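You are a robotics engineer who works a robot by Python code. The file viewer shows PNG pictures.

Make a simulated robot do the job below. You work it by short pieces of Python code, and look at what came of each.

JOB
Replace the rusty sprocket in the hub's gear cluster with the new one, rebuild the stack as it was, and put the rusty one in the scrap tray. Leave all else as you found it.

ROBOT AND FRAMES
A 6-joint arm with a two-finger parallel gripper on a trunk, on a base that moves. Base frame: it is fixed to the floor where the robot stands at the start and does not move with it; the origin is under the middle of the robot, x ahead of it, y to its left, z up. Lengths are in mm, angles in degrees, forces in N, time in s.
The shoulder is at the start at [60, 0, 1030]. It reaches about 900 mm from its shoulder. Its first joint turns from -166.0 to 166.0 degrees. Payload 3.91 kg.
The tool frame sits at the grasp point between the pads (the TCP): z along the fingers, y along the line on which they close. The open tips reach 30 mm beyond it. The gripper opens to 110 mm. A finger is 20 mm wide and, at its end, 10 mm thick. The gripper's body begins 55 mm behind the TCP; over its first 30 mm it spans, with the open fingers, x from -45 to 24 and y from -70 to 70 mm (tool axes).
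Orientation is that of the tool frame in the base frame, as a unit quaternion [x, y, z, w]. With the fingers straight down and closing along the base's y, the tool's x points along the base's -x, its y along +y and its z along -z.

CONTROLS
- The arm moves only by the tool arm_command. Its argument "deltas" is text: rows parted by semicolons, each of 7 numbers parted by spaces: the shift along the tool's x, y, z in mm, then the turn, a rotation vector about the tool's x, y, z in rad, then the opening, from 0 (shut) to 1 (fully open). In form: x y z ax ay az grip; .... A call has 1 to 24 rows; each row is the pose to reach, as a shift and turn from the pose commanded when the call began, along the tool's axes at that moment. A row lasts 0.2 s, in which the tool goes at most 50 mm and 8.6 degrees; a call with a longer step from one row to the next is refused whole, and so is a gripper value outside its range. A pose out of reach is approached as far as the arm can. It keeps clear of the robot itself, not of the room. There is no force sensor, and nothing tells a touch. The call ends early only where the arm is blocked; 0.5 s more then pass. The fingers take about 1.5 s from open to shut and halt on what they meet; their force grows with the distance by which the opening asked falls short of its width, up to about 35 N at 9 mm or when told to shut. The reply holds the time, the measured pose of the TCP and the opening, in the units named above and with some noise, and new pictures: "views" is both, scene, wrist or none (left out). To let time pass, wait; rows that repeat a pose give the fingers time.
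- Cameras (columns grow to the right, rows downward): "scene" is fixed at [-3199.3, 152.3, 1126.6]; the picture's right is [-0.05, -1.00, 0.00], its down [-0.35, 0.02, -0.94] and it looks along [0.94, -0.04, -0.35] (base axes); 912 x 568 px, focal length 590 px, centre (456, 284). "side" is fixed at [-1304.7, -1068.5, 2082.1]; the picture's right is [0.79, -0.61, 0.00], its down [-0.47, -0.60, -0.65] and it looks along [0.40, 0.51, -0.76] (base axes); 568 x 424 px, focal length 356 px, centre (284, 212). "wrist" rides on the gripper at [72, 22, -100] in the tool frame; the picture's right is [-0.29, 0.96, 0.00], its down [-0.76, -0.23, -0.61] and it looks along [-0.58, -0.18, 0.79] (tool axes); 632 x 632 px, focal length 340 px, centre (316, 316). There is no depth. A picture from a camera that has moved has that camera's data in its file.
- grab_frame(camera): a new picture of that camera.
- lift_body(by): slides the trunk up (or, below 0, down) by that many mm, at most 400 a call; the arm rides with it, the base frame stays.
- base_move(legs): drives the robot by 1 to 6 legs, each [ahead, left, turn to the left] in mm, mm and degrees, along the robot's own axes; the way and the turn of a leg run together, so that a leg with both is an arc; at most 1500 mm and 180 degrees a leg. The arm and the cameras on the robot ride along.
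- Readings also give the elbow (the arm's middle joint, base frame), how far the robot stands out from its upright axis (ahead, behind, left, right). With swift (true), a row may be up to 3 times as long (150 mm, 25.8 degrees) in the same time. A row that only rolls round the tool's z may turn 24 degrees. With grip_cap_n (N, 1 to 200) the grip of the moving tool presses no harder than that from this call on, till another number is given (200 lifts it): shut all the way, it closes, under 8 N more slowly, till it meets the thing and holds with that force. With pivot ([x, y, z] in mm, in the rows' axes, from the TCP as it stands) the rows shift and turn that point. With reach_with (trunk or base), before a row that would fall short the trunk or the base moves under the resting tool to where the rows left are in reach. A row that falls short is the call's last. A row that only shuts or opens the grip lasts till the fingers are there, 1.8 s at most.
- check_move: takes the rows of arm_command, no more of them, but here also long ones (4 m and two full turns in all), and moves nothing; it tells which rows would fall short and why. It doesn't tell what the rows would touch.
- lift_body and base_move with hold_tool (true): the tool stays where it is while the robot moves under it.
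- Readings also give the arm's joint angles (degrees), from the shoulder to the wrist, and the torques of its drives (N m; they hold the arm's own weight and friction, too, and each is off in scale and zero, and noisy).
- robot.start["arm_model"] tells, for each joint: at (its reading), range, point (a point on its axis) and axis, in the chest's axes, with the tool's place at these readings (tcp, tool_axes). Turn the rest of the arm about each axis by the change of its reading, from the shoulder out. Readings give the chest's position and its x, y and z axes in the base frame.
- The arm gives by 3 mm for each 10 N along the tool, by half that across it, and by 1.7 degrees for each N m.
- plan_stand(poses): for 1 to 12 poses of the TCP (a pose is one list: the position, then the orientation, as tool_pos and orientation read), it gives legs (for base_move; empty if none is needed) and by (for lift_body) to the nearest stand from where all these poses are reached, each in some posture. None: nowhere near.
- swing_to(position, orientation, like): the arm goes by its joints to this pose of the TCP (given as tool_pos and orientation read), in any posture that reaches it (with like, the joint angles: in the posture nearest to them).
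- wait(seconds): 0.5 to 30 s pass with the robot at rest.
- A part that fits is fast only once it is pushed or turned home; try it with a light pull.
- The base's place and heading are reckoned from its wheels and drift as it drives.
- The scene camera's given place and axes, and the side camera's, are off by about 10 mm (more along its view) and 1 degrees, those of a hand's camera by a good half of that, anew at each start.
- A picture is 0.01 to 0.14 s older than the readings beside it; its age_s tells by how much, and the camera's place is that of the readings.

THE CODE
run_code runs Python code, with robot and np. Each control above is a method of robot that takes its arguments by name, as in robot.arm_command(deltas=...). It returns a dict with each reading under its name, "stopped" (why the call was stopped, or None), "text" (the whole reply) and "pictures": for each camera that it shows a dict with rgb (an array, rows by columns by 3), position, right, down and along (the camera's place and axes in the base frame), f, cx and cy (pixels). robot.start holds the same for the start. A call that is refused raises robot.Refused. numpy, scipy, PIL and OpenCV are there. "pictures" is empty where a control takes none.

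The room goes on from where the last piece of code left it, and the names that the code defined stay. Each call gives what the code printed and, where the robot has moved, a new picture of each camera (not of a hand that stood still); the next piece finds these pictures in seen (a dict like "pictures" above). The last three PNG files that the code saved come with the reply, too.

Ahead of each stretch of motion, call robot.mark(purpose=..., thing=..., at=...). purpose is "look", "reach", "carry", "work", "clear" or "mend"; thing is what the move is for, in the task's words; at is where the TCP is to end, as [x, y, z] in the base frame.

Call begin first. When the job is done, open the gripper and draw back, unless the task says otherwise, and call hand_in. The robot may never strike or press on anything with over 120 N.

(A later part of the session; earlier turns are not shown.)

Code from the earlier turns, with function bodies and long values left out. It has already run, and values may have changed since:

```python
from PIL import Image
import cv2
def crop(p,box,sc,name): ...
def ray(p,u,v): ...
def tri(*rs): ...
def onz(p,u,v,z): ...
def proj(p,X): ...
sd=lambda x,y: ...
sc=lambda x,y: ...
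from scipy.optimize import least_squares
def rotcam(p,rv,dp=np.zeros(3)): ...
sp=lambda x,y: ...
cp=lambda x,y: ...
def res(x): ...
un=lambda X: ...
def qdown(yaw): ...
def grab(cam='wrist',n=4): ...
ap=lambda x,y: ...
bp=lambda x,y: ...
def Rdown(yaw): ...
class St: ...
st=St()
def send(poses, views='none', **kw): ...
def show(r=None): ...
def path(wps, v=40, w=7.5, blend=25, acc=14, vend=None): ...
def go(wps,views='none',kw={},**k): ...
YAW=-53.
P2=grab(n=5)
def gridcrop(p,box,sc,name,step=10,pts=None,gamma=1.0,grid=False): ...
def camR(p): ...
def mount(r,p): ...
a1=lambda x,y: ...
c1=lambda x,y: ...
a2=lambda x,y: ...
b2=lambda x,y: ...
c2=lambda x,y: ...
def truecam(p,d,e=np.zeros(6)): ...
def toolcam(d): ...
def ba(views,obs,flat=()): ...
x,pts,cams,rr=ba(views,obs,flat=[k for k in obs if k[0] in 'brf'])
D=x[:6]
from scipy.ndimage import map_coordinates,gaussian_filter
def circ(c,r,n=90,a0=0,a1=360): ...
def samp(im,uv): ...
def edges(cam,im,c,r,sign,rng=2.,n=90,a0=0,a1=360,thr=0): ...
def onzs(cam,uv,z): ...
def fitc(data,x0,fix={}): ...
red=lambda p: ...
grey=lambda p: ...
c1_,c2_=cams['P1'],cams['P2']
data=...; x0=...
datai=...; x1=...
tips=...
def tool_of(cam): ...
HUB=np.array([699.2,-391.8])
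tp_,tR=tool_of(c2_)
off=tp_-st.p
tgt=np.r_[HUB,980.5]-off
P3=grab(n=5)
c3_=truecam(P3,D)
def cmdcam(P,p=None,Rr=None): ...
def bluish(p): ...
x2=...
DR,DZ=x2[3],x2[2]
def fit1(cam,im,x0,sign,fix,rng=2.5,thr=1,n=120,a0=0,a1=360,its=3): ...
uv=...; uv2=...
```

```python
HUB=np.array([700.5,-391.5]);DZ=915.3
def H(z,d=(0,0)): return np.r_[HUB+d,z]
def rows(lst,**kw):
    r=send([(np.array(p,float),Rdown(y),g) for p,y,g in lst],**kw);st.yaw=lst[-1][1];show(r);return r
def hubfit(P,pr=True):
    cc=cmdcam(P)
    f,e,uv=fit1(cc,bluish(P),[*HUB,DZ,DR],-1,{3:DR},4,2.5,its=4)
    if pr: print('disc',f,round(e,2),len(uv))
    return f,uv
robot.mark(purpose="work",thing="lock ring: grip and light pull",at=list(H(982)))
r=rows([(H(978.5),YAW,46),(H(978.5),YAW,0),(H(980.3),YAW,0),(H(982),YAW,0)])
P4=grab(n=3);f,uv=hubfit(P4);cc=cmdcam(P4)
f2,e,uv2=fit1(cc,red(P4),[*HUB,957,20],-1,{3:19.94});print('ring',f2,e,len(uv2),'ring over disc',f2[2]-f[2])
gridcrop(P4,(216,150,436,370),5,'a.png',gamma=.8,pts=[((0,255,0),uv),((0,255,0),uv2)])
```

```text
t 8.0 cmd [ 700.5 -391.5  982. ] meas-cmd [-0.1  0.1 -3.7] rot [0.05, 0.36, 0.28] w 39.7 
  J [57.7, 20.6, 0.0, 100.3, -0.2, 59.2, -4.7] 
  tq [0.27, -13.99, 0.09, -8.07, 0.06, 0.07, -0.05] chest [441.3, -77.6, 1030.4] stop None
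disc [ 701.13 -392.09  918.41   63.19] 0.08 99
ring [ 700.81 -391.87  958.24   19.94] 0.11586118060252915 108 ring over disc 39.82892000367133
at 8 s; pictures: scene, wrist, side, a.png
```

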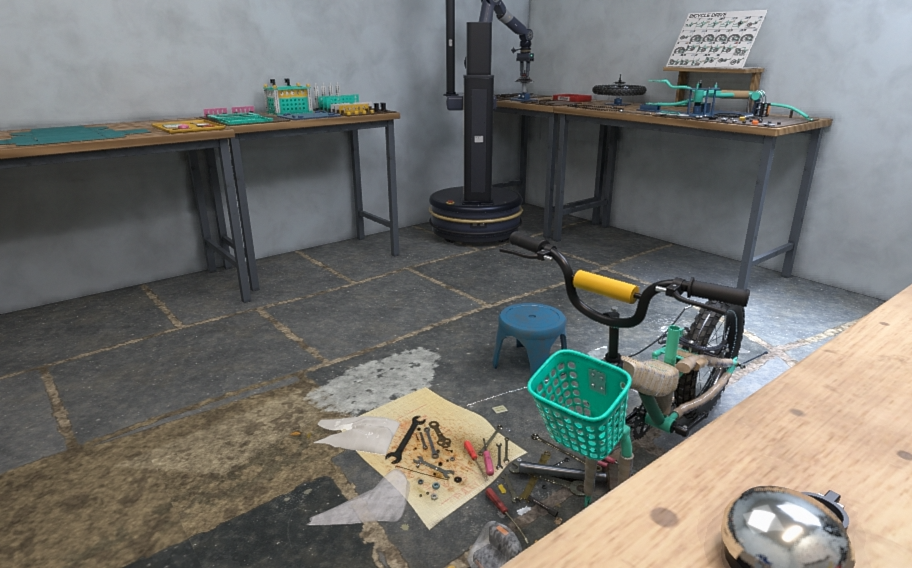

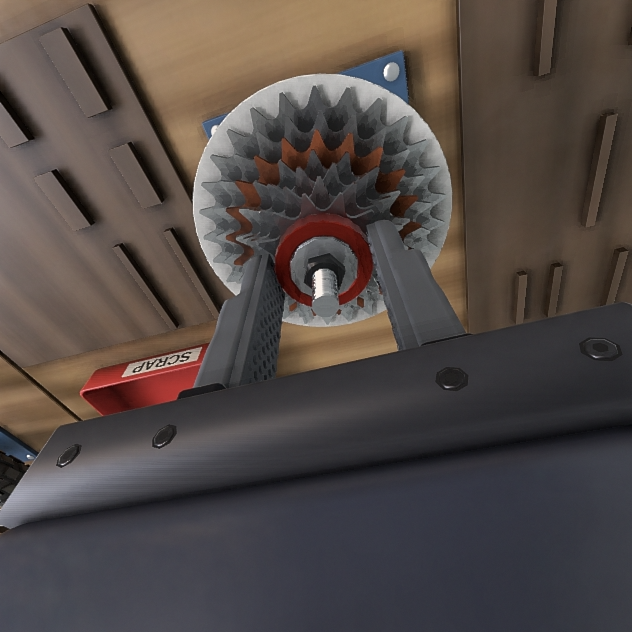

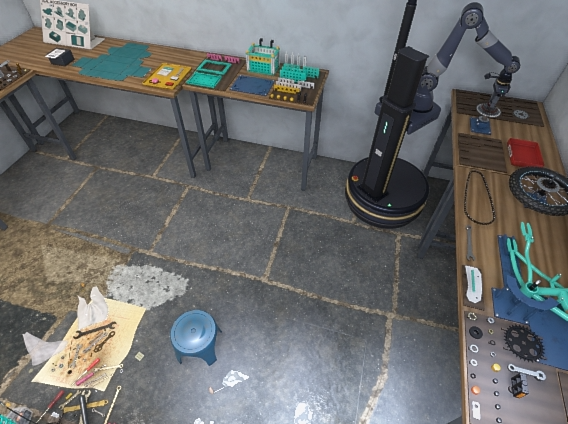

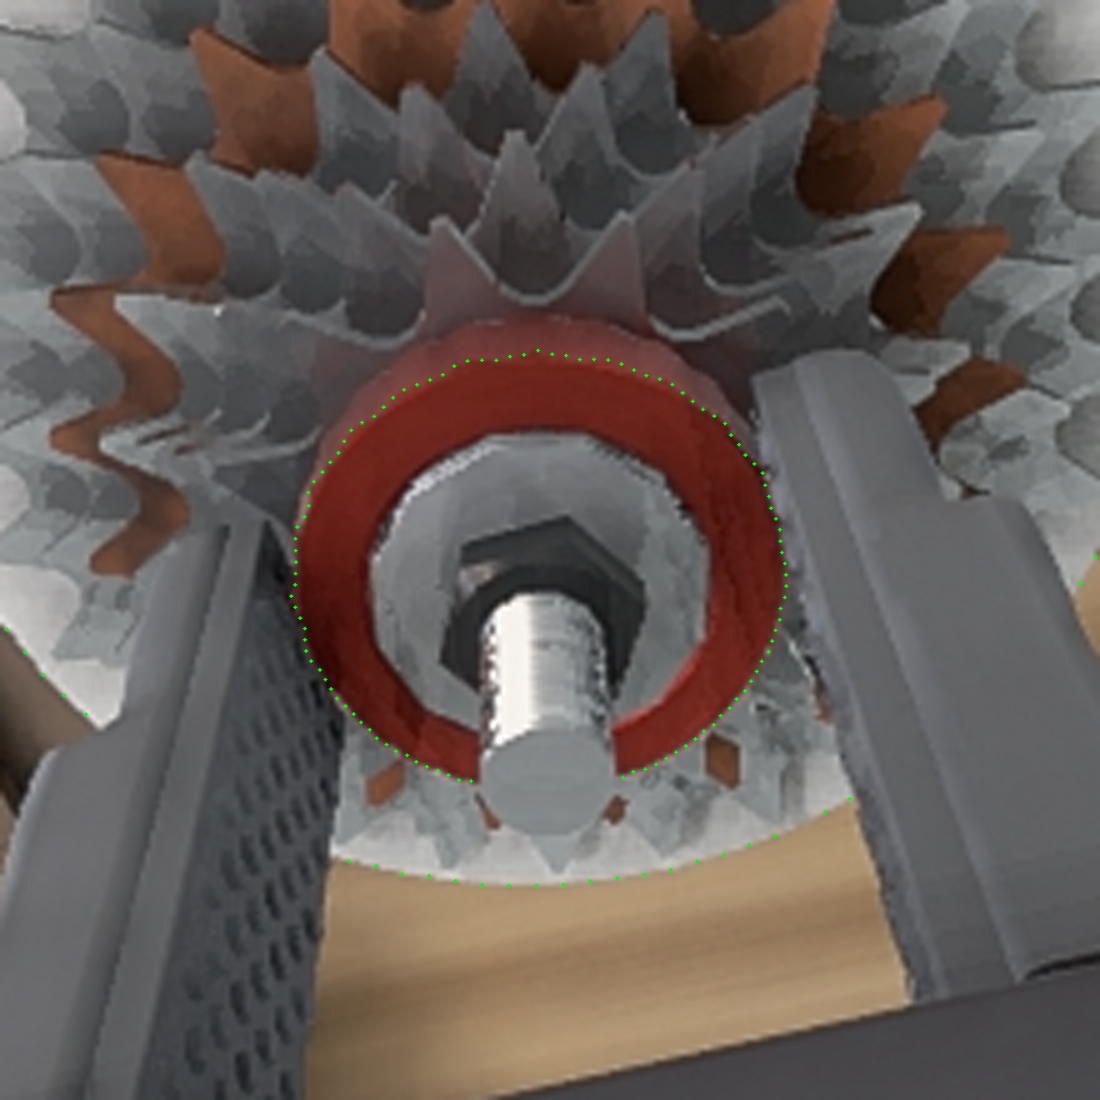

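```python
robot.mark(purpose="work",thing="lock ring: unscrew",at=list(H(980)))
r=rows([(H(980.3),YAW+4,0),(H(980),YAW+12,0),(H(980),YAW+24,0),(H(980),YAW+36,0),(H(980),YAW+45,0)])
P5=grab(n=3);f,uv=hubfit(P5);cc=cmdcam(P5)
f2,e,uv2=fit1(cc,red(P5),[*HUB,957,20],-1,{3:19.94});print('ring',f2,e,len(uv2),'ring over disc',f2[2]-f[2])
gridcrop(P5,(216,150,436,370),5,'a.png',gamma=.8,pts=[((0,255,0),uv),((0,255,0),uv2)])
```

```text
t 9.4 cmd [ 700.5 -391.5  980. ] meas-cmd [ 0.   0.5 -1.7] rot [-0.12, -0.11, 0.55] w 38.9 
  J [57.8, 20.6, 0.0, 100.3, 0.1, 59.1, -50.2] 
  tq [0.54, -11.63, 0.18, -4.56, -0.11, 0.56, -0.11] chest [441.3, -77.6, 1030.7] stop None
disc [ 700.26 -391.5   915.54   63.19] 0.06 101
ring [ 700.06 -391.43  955.64   19.94] 0.10363399777136806 108 ring over disc 40.09286076129388
at 9 s; pictures: scene, wrist, side, a.png
```

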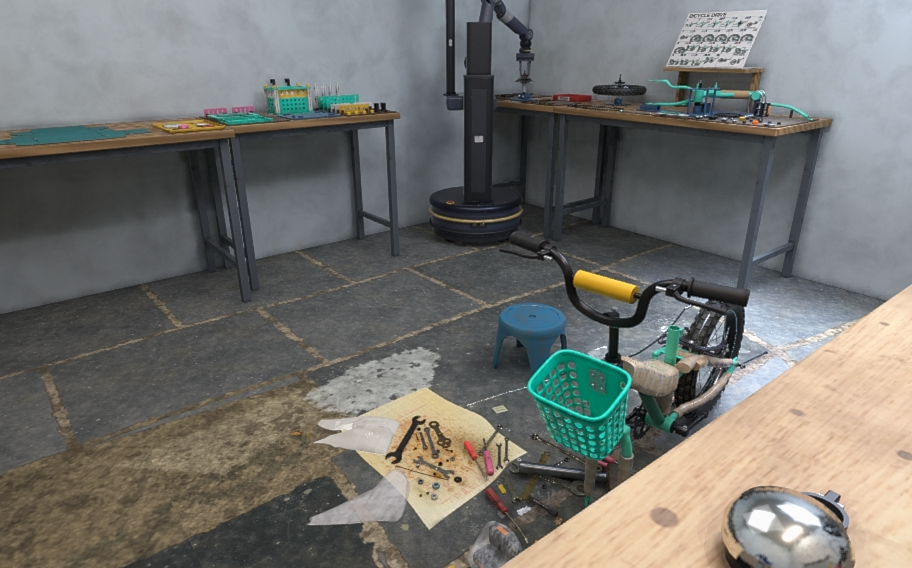

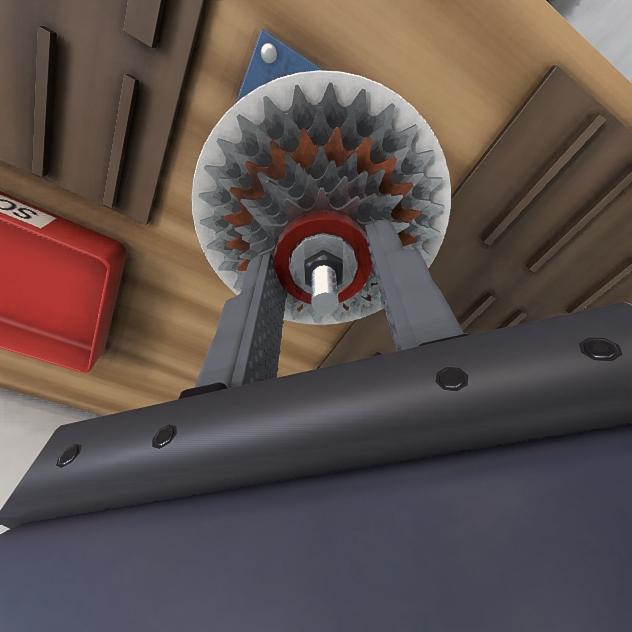

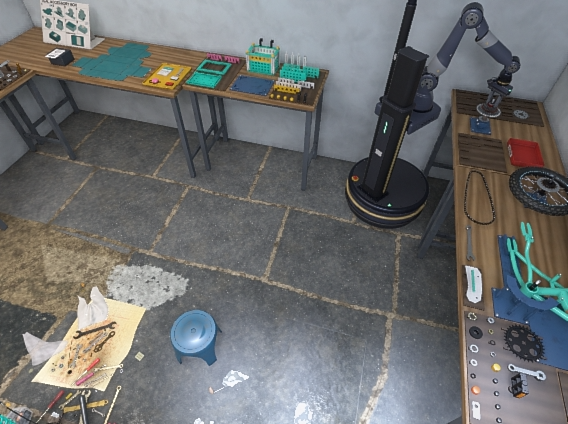

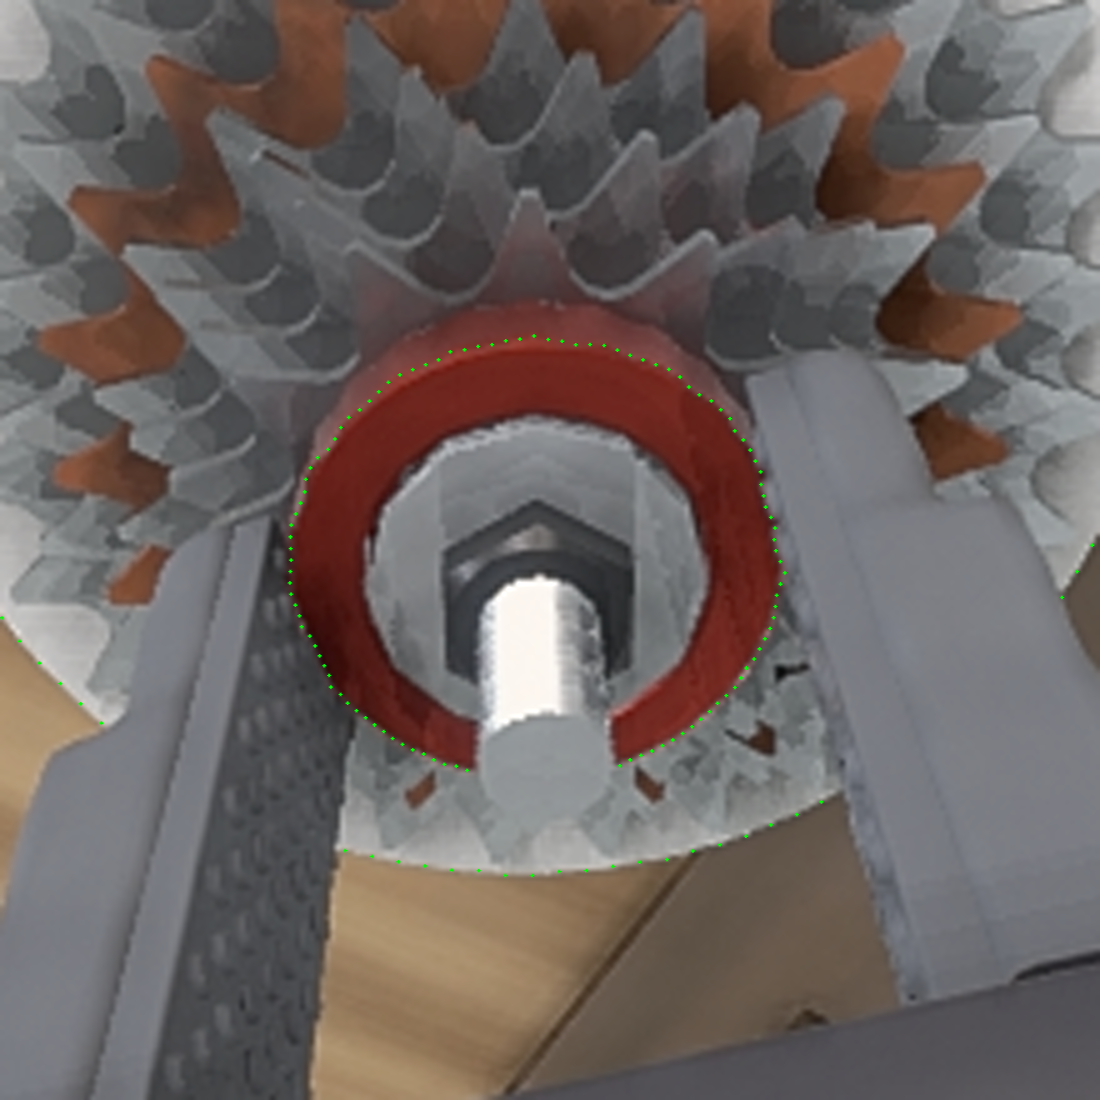

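```python
def topview(cam,c,half=35,sc=14,ang=None,img=None):
    # view from above in the plane z=c[2]; picture right = +U (or direction ang), picture down = +N
    an=np.radians(37.06 if ang is None else ang);ex=np.array([np.cos(an),np.sin(an),0]);ey=np.array([np.sin(an),-np.cos(an),0])
    n=int(2*half*sc);g=(np.arange(n)+.5)/sc-half
    X=np.array(c)+g[None,:,None]*ex+g[:,None,None]*ey;uv=proj(cam,X).astype(np.float32)-.5
    return cv2.remap(cam['rgb'] if img is None else img,uv[...,0],uv[...,1],cv2.INTER_CUBIC)
def gam(im,g=.7): return (255*(im/255.)**g).astype(np.uint8)
c4=cmdcam(P4,H(982),Rdown(YAW));c5=cmdcam(P5)
A=topview(c4,[700.81,-391.87,958.24],24,12,37);B=topview(c5,[700.06,-391.43,955.64],24,12,37+45)
A2=topview(c4,[701.1,-392.1,929.8],64,4.5,37);B2=topview(c5,[700.26,-391.5,926.9],64,4.5,37)
Image.fromarray(gam(np.vstack([np.hstack([A,B]),np.hstack([A2,B2])]))).save('a.png')
for cc,P,c,an in((c4,P4,[700.81,-391.87,958.24],0),(c5,P5,[700.06,-391.43,955.64],45)):
    for rad,sg in((14.2,1),(19.94,-1)):
        uv=edges(cc,red(P),np.array(c),rad,sg,1.5,n=360,thr=1);X=onzs(cc,uv,c[2])-c
        th=np.arctan2(X[:,1],X[:,0])-np.radians(an);rd=np.hypot(X[:,0],X[:,1]);ok=np.abs(rd-rad)<.8
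        print(rad,[(k,round(abs(z_),3),round(np.degrees(np.angle(z_))/k,1)) for k in (12,16,18,20,24) for z_ in [np.mean((rd[ok]-rd[ok].mean())*np.exp(1j*k*th[ok]))*2]])
```

```text
14.2 [(12, np.float64(0.04), np.float64(6.6)), (16, np.float64(0.035), np.float64(-3.3)), (18, np.float64(0.026), np.float64(0.5)), (20, np.float64(0.023), np.float64(-5.5)), (24, np.float64(0.025), np.float64(5.0))]
19.94 [(12, np.float64(0.012), np.float64(-9.7)), (16, np.float64(0.035), np.float64(-0.6)), (18, np.float64(0.005), np.float64(5.9)), (20, np.float64(0.014), np.float64(2.2)), (24, np.float64(0.111), np.float64(6.4))]
14.2 [(12, np.float64(0.083), np.float64(-9.0)), (16, np.float64(0.024), np.float64(-10.6)), (18, np.float64(0.023), np.float64(1.5)), (20, np.float64(0.037), np.float64(-6.4)), (24, np.float64(0.042), np.float64(6.8))]
19.94 [(12, np.float64(0.059), np.float64(-7.1)), (16, np.float64(0.015), np.float64(2.9)), (18, np.float64(0.033), np.float64(-9.5)), (20, np.float64(0.016), np.float64(4.2)), (24, np.float64(0.082), np.float64(6.5))]
at 9 s; pictures: a.png
```

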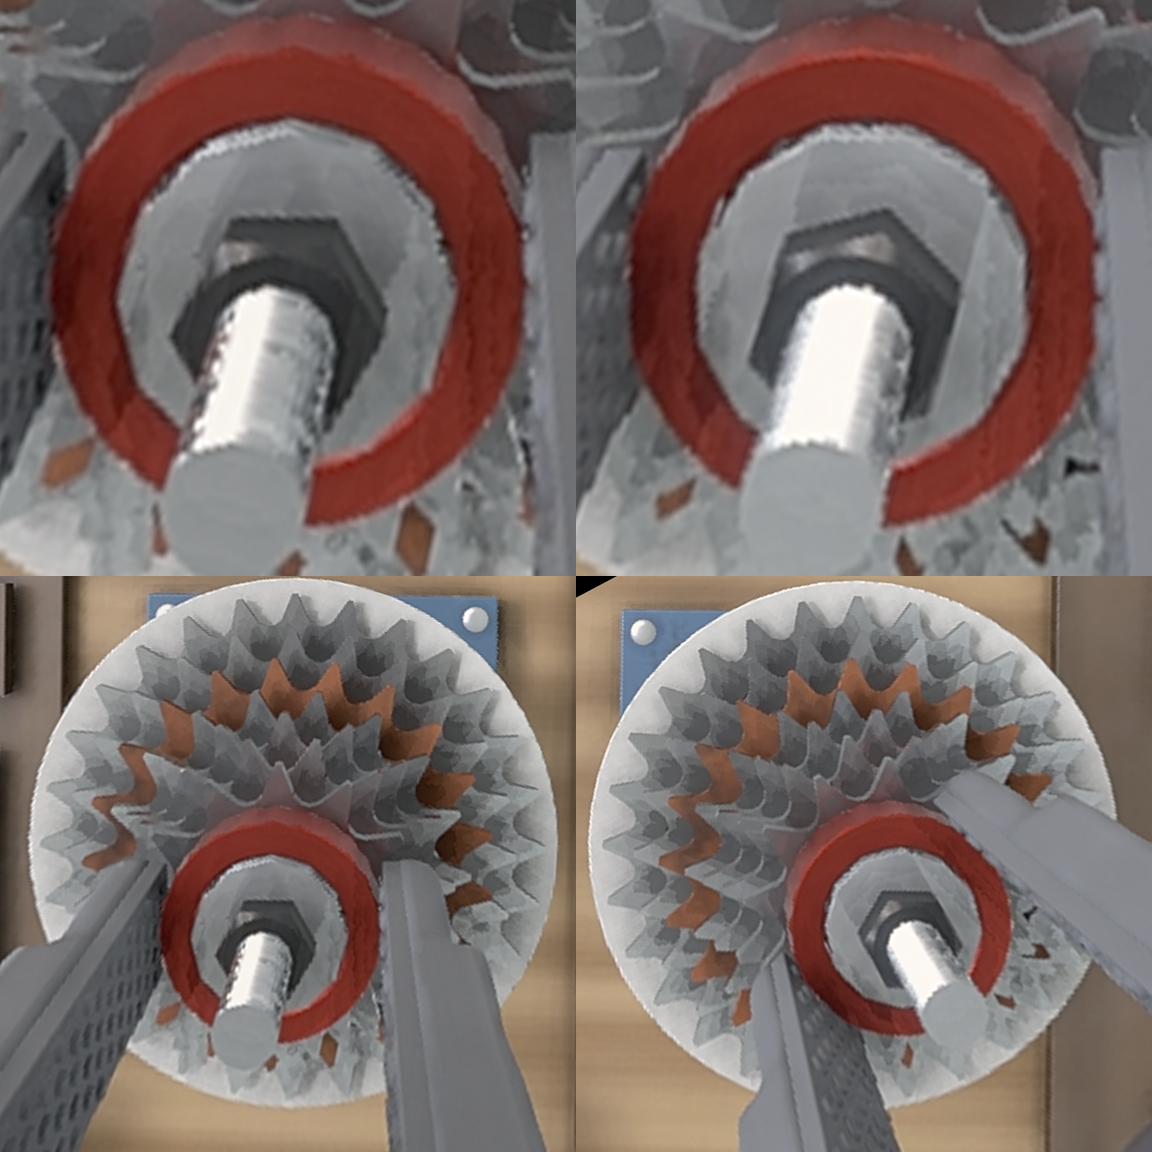

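```python
def ringstate(name='a.png'):
    P=grab(n=3);f,uv=hubfit(P);cc=cmdcam(P)
    f2,e,uv2=fit1(cc,red(P),[*st.p[:2],st.p[2]-24.3,20],-1,{3:19.94});print('ring',f2,round(e,2),len(uv2),'ring over disc %.2f'%(f2[2]-f[2]),'in hand %.2f'%(f2[2]-st.p[2]))
    gridcrop(P,(216,150,436,370),5,name,gamma=.8);return P
y0=st.yaw
r=rows([(H(981.3),y0+8,0)]+[(H(981.3),y0+a_,0) for a_ in (26,48,70,92,108,117)])
P6=ringstate()
```

```text
t 11.2 cmd [ 700.5 -391.5  981.3] meas-cmd [-0.8 -0.4 -2.9] rot [0.07, 0.09, 0.38] w 38.9 
  J [57.8, 20.5, 0.0, 100.2, 0.0, 59.4, -167.0] 
  tq [0.14, -13.49, 0.2, -7.51, 0.05, -0.02, -0.12] chest [441.1, -77.4, 1030.6] stop None
disc [ 700.54 -391.72  916.48   63.19] 0.07 101
ring [ 700.55 -391.75  956.64   19.94] 0.11 109 ring over disc 40.16 in hand -24.66
at 11 s; pictures: scene, wrist, side, a.png
```

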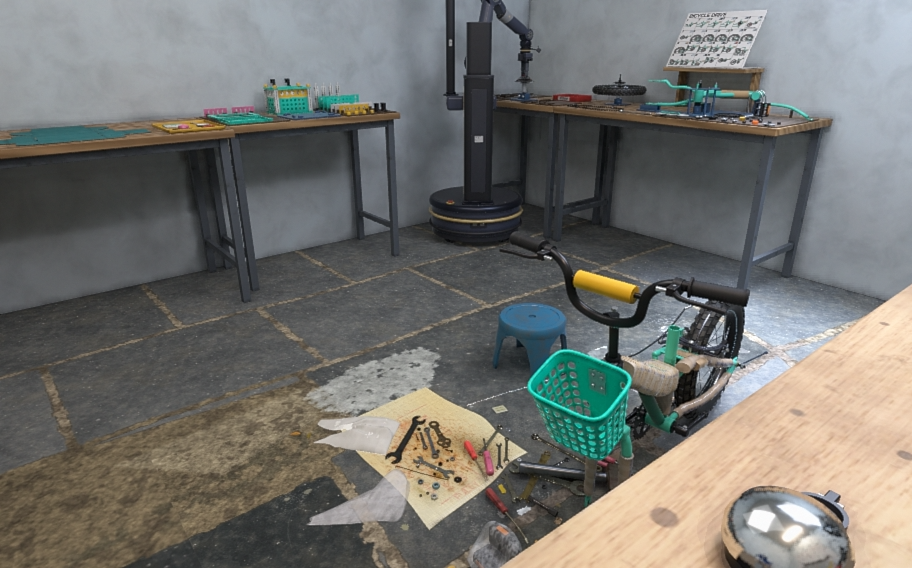

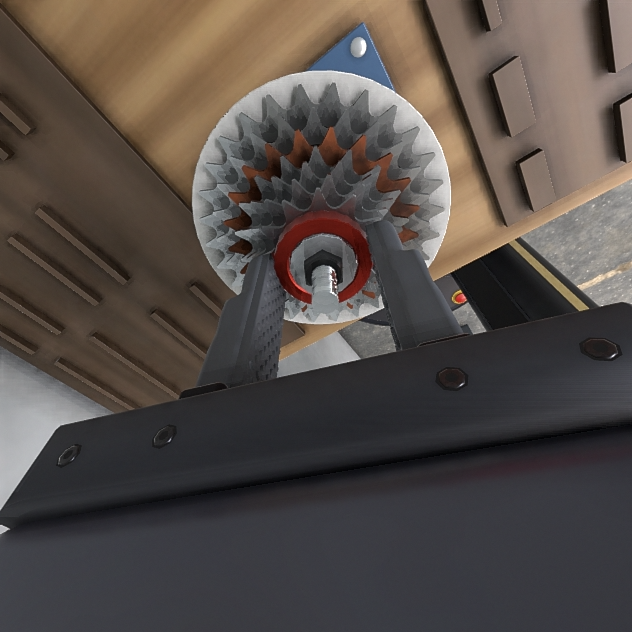

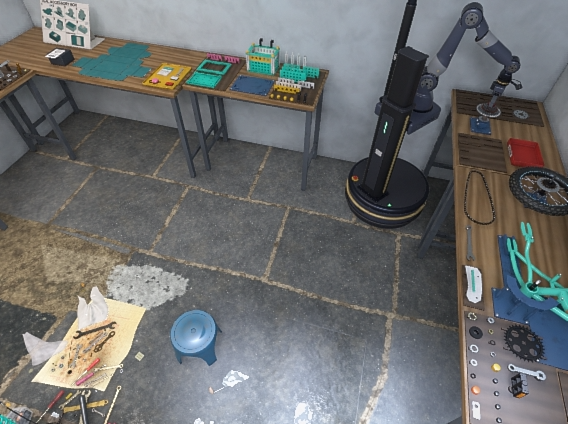

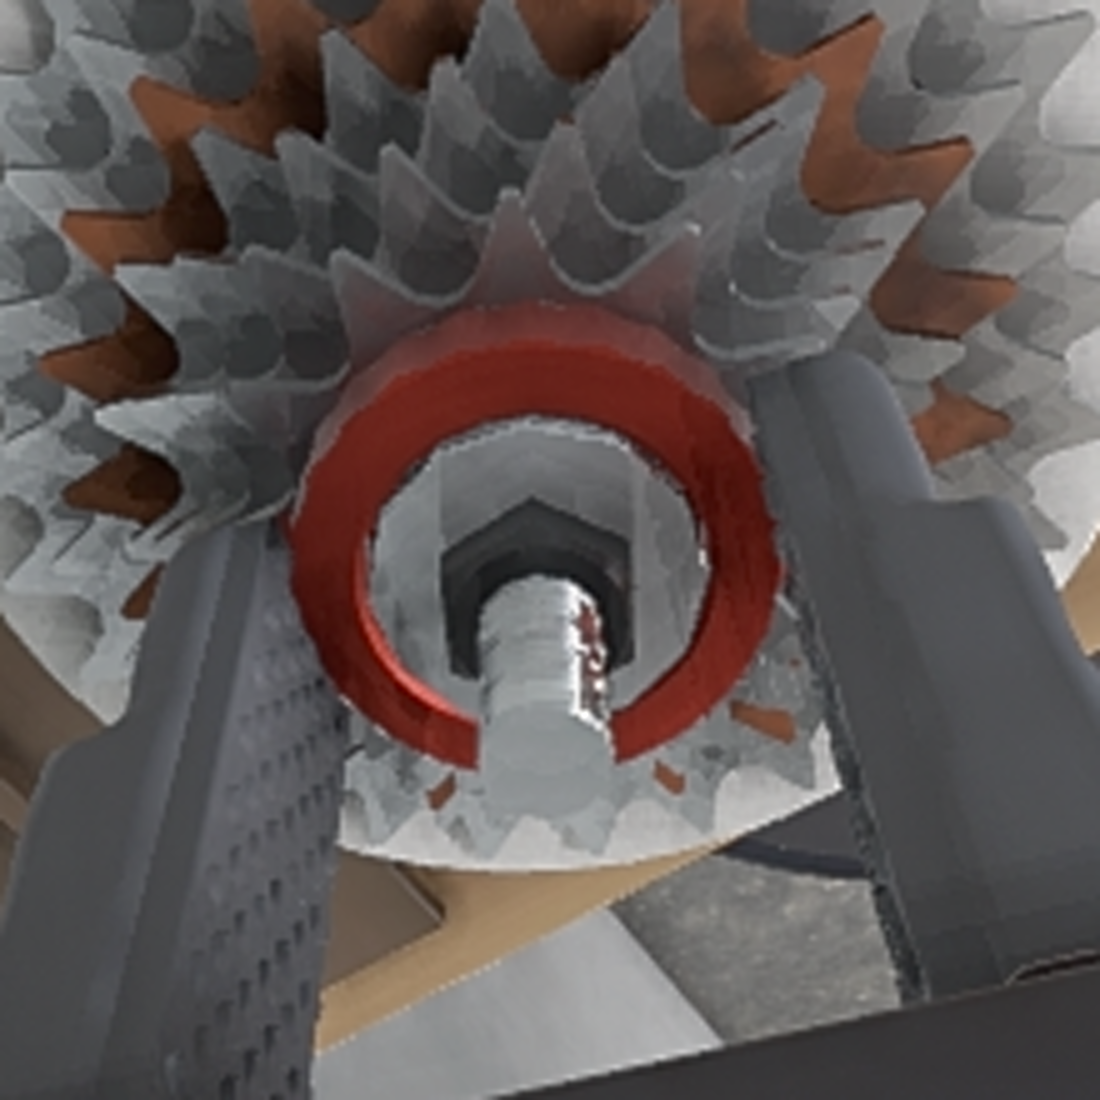

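```python
c6=cmdcam(P6)
for cc,P,c,an in((cmdcam(P3,np.array([700.73,-392.05,979.47]),Rdown(YAW)),P3,[700.39,-391.42,955.2],0),(c4,P4,[700.81,-391.87,958.24],0),(c5,P5,[700.06,-391.43,955.64],45),(c6,P6,[700.55,-391.75,956.64],162)):
    rad=19.94
    uv=edges(cc,red(P),np.array(c),rad,-1,1.5,n=360,thr=1);X=onzs(cc,uv,c[2])-c
    th=np.arctan2(X[:,1],X[:,0])-np.radians(an);rd=np.hypot(X[:,0],X[:,1]);ok=np.abs(rd-rad)<.8
    print(an,[(k,round(abs(z_),3),round(np.degrees(np.angle(z_))/k,1)) for k in (24,) for z_ in [np.mean((rd[ok]-rd[ok].mean())*np.exp(1j*k*th[ok]))*2]])
ims=[cv2.resize(P['rgb'][200:330,264:384],None,fx=5,fy=5,interpolation=cv2.INTER_CUBIC) for P in (P3,P4,P5,P6)]
Image.fromarray(gam(np.vstack([np.hstack(ims[:2]),np.hstack(ims[2:])]))).save('a.png')
```

```text
0 [(24, np.float64(0.095), np.float64(6.2))]
0 [(24, np.float64(0.111), np.float64(6.4))]
45 [(24, np.float64(0.082), np.float64(6.5))]
162 [(24, np.float64(0.109), np.float64(6.9))]
at 11 s; pictures: a.png
```

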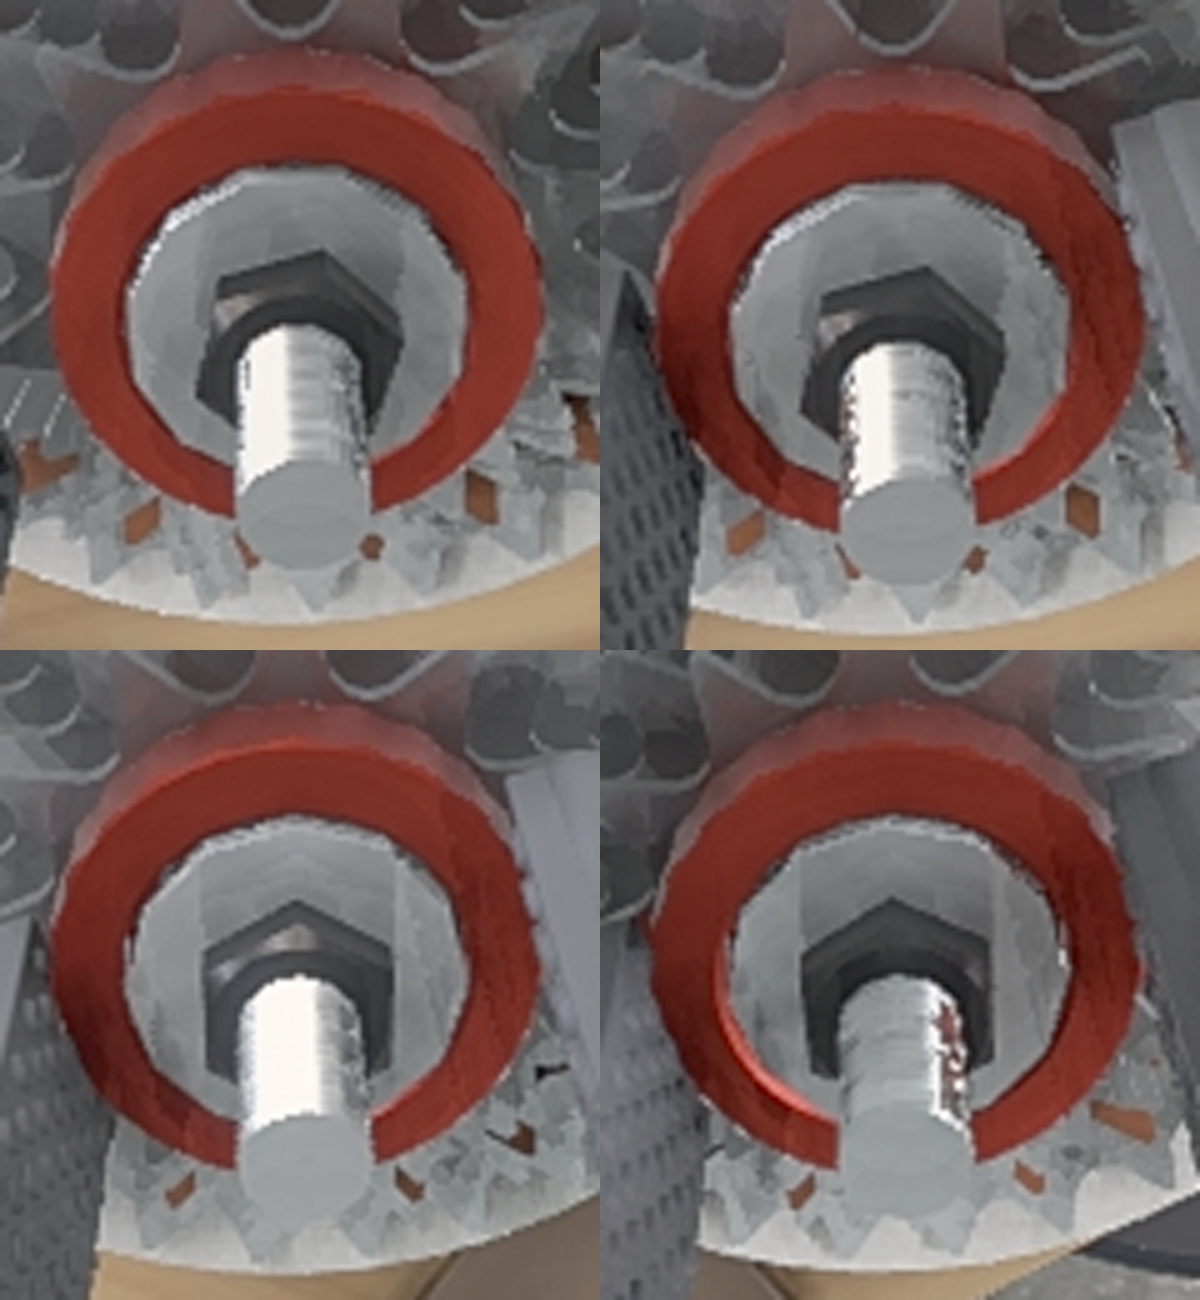

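```python
robot.mark(purpose="work",thing="lock ring: pull off",at=list(H(987)))
y0=st.yaw
r=rows([(H(z_),y0,0) for z_ in (983,985,987)])
P7=ringstate()
```

```text
t 12.2 cmd [ 700.5 -391.5  987. ] meas-cmd [ 0.4 -0.7 -5.6] rot [0.36, 0.31, 0.38] w 38.9 
  J [57.8, 20.4, 0.0, 100.0, 0.0, 59.9, -167.0] 
  tq [0.11, -19.16, 0.22, -11.27, 0.15, -0.11, -0.03] chest [439.5, -77.6, 1030.1] stop None
disc [ 700.64 -391.8   920.4    63.19] 0.07 101
ring [ 700.49 -391.55  960.43   19.94] 0.11 108 ring over disc 40.02 in hand -26.57
at 12 s; pictures: scene, wrist, side, a.png
```

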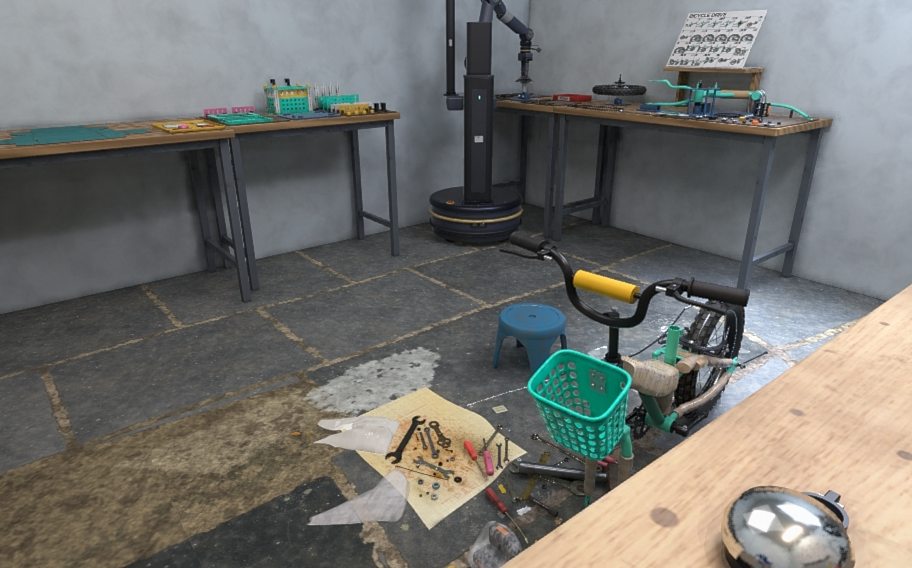

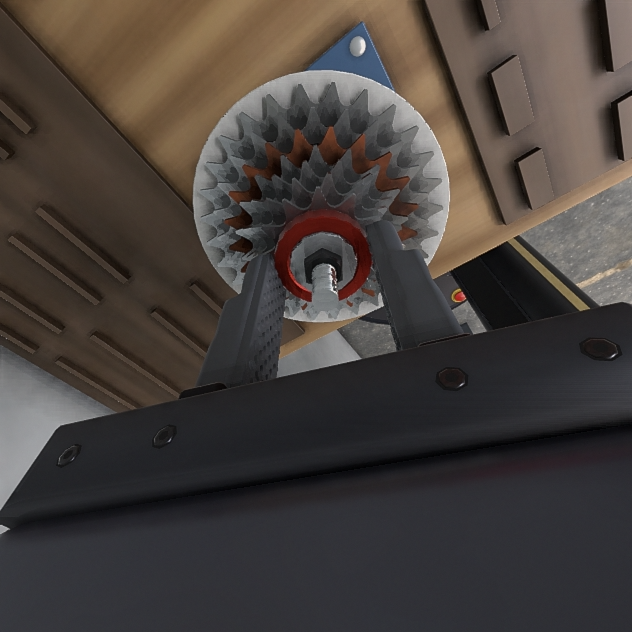

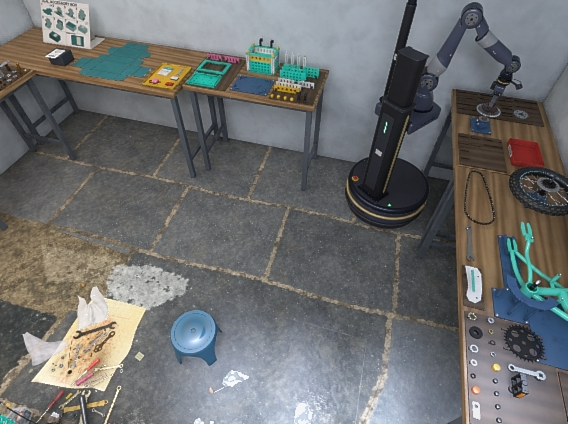

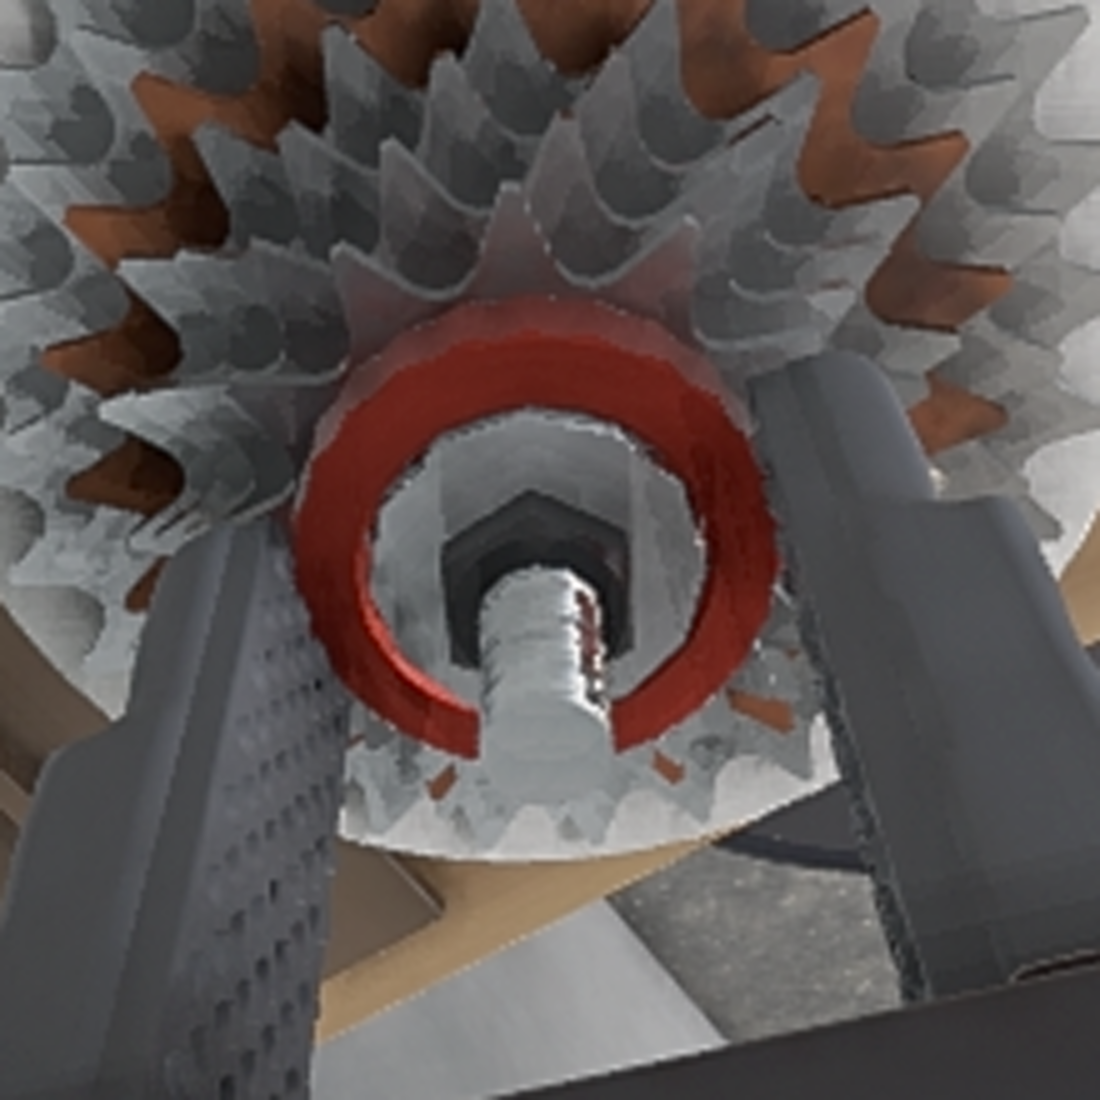

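```python
def roll(y0,y1,mx=23.5):
    T=abs(y1-y0);n=2
    while True:
        k=np.arange(n);sp_=np.minimum(mx,np.minimum(13*(k+.62),13*(n-k-.3)))
        if sp_.sum()>=T:break
        n+=1
    return y0+np.sign(y1-y0)*np.cumsum(sp_)*T/sp_.sum()
YHI=109.;YLO=-224.
robot.mark(purpose="work",thing="lock ring: unscrew",at=list(H(978.2)))
L=[(H(982),YHI,0),(H(982),YHI,49)]
ys=roll(YHI,YLO)
L+=[(H(978.2),y,49) for y in ys]
L+=[(H(978.2),YLO,0)]
r=rows(L)
ys=roll(YLO,YHI)
r=rows([(H(978.8),y,0) for y in ys])
P8=ringstate()
```

```text
t 17.2 cmd [ 700.5 -391.5  978.2] meas-cmd [ 0.2 -1.8  0.4] rot [0.26, 0.02, 0.21] w 38.9 
  J [57.9, 20.8, 0.0, 100.1, 0.2, 59.3, 165.9] 
  tq [0.53, -11.01, 0.16, -5.86, 0.23, -0.03, -0.07] chest [441.3, -77.2, 1030.5] stop None
t 20.8 cmd [ 700.5 -391.5  978.8] meas-cmd [0.6 1.  0.2] rot [0.12, -0.23, 0.22] w 38.9 
  J [57.9, 20.6, 0.0, 100.2, 0.2, 59.2, -167.1] 
  tq [0.49, -9.73, 0.27, -5.29, 0.08, -0.03, -0.09] chest [441.3, -77.1, 1030.6] stop None
disc [ 700.03 -390.97  914.05   63.19] 0.07 102
ring [ 700.28 -391.03  954.88   19.94] 0.1 108 ring over disc 40.83 in hand -23.92
at 21 s; pictures: scene, wrist, side, a.png
```

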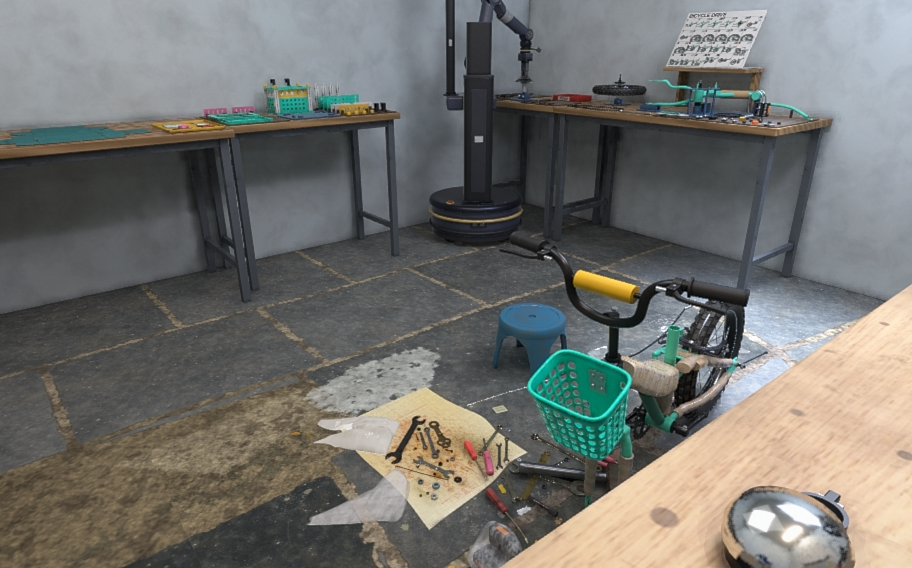

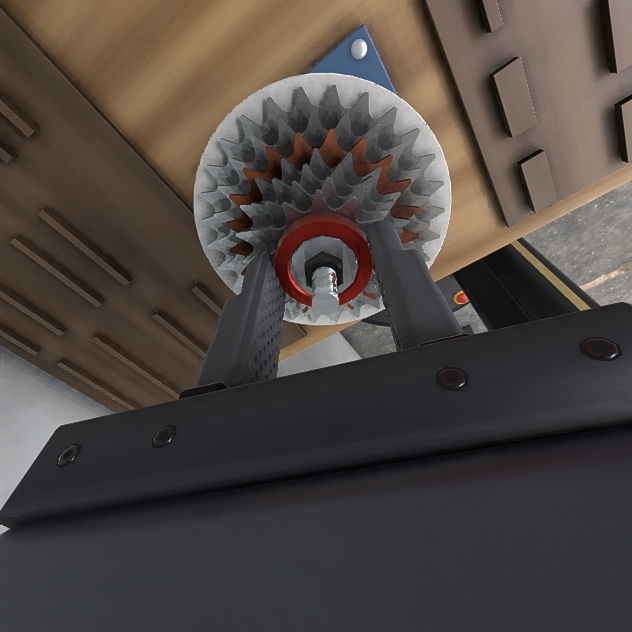

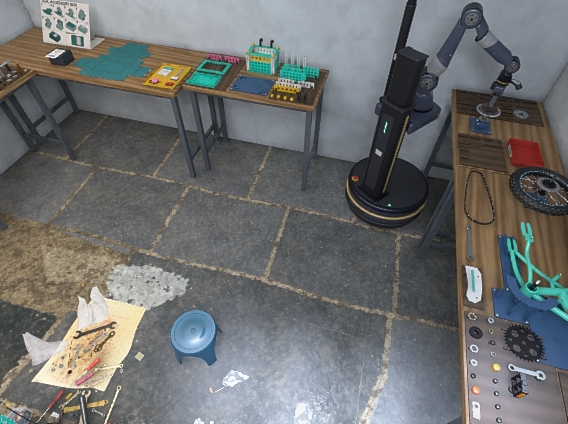

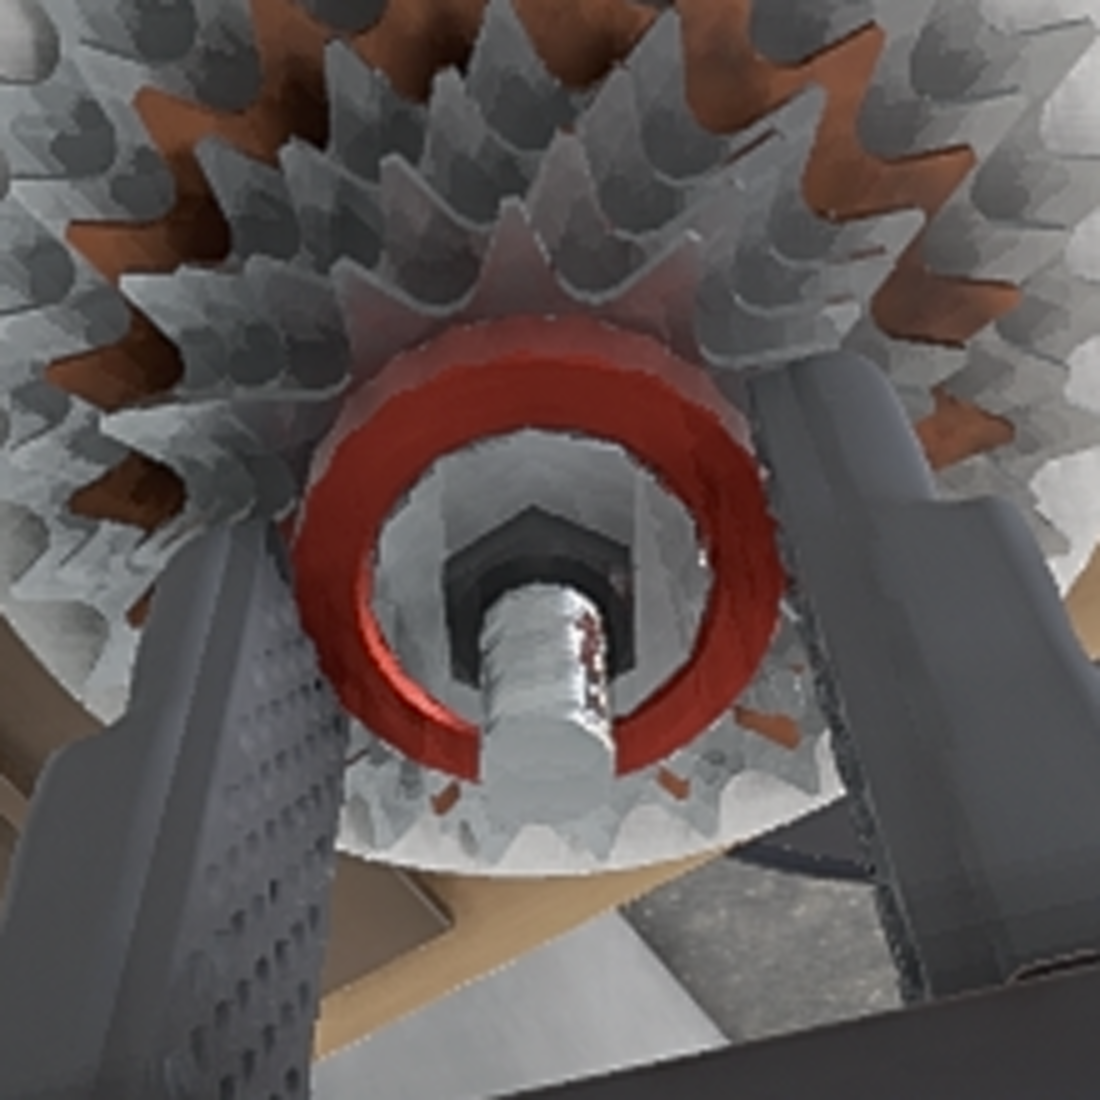

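```python
turned=495.
def stroke_off(zg,lift=2.4):
    global turned
    L=[(st.p.copy(),YHI,49)]+[(H(zg),y,49) for y in roll(YHI,YLO)]+[(H(zg),YLO,0)]
    rows(L)
    ys=roll(YLO,YHI)
    try: rows([(H(zg+lift*(y-YLO)/(YHI-YLO)),y,0) for y in ys])
    except robot.Refused as e:
        print('refused',e);rows([(H(zg+(lift*.5 if i<len(ys)-1 else lift)),y,0) for i,y in enumerate(ys)])
    turned+=YHI-YLO;print('turned',turned)
    return ringstate()
robot.mark(purpose="work",thing="lock ring: unscrew",at=list(H(980.6)))
P9=stroke_off(978.2)
```

```text
t 25.5 cmd [ 700.5 -391.5  978.2] meas-cmd [ 0.8 -0.1 -0.5] rot [0.11, -0.04, -0.05] w 39.2 
  J [57.8, 20.8, 0.0, 100.1, 0.1, 59.2, 166.3] 
  tq [0.74, -11.48, 0.12, -5.6, -0.15, -0.01, -0.07] chest [441.5, -77.1, 1030.5] stop None
t 29.1 cmd [ 700.5 -391.5  980.6] meas-cmd [-0.5  0.1 -1.3] rot [-0.25, 0.04, 0.22] w 39.1 
  J [57.7, 20.5, 0.0, 100.3, -0.2, 59.1, -166.7] 
  tq [-0.41, -12.24, 0.26, -5.44, 0.4, 0.45, -0.13] chest [441.4, -77.6, 1030.5] stop None
turned 828.0
disc [ 700.15 -390.4   916.16   63.19] 0.1 100
ring [ 700.15 -390.77  958.04   19.94] 0.13 109 ring over disc 41.88 in hand -22.56
at 29 s; pictures: scene, wrist, side, a.png
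```

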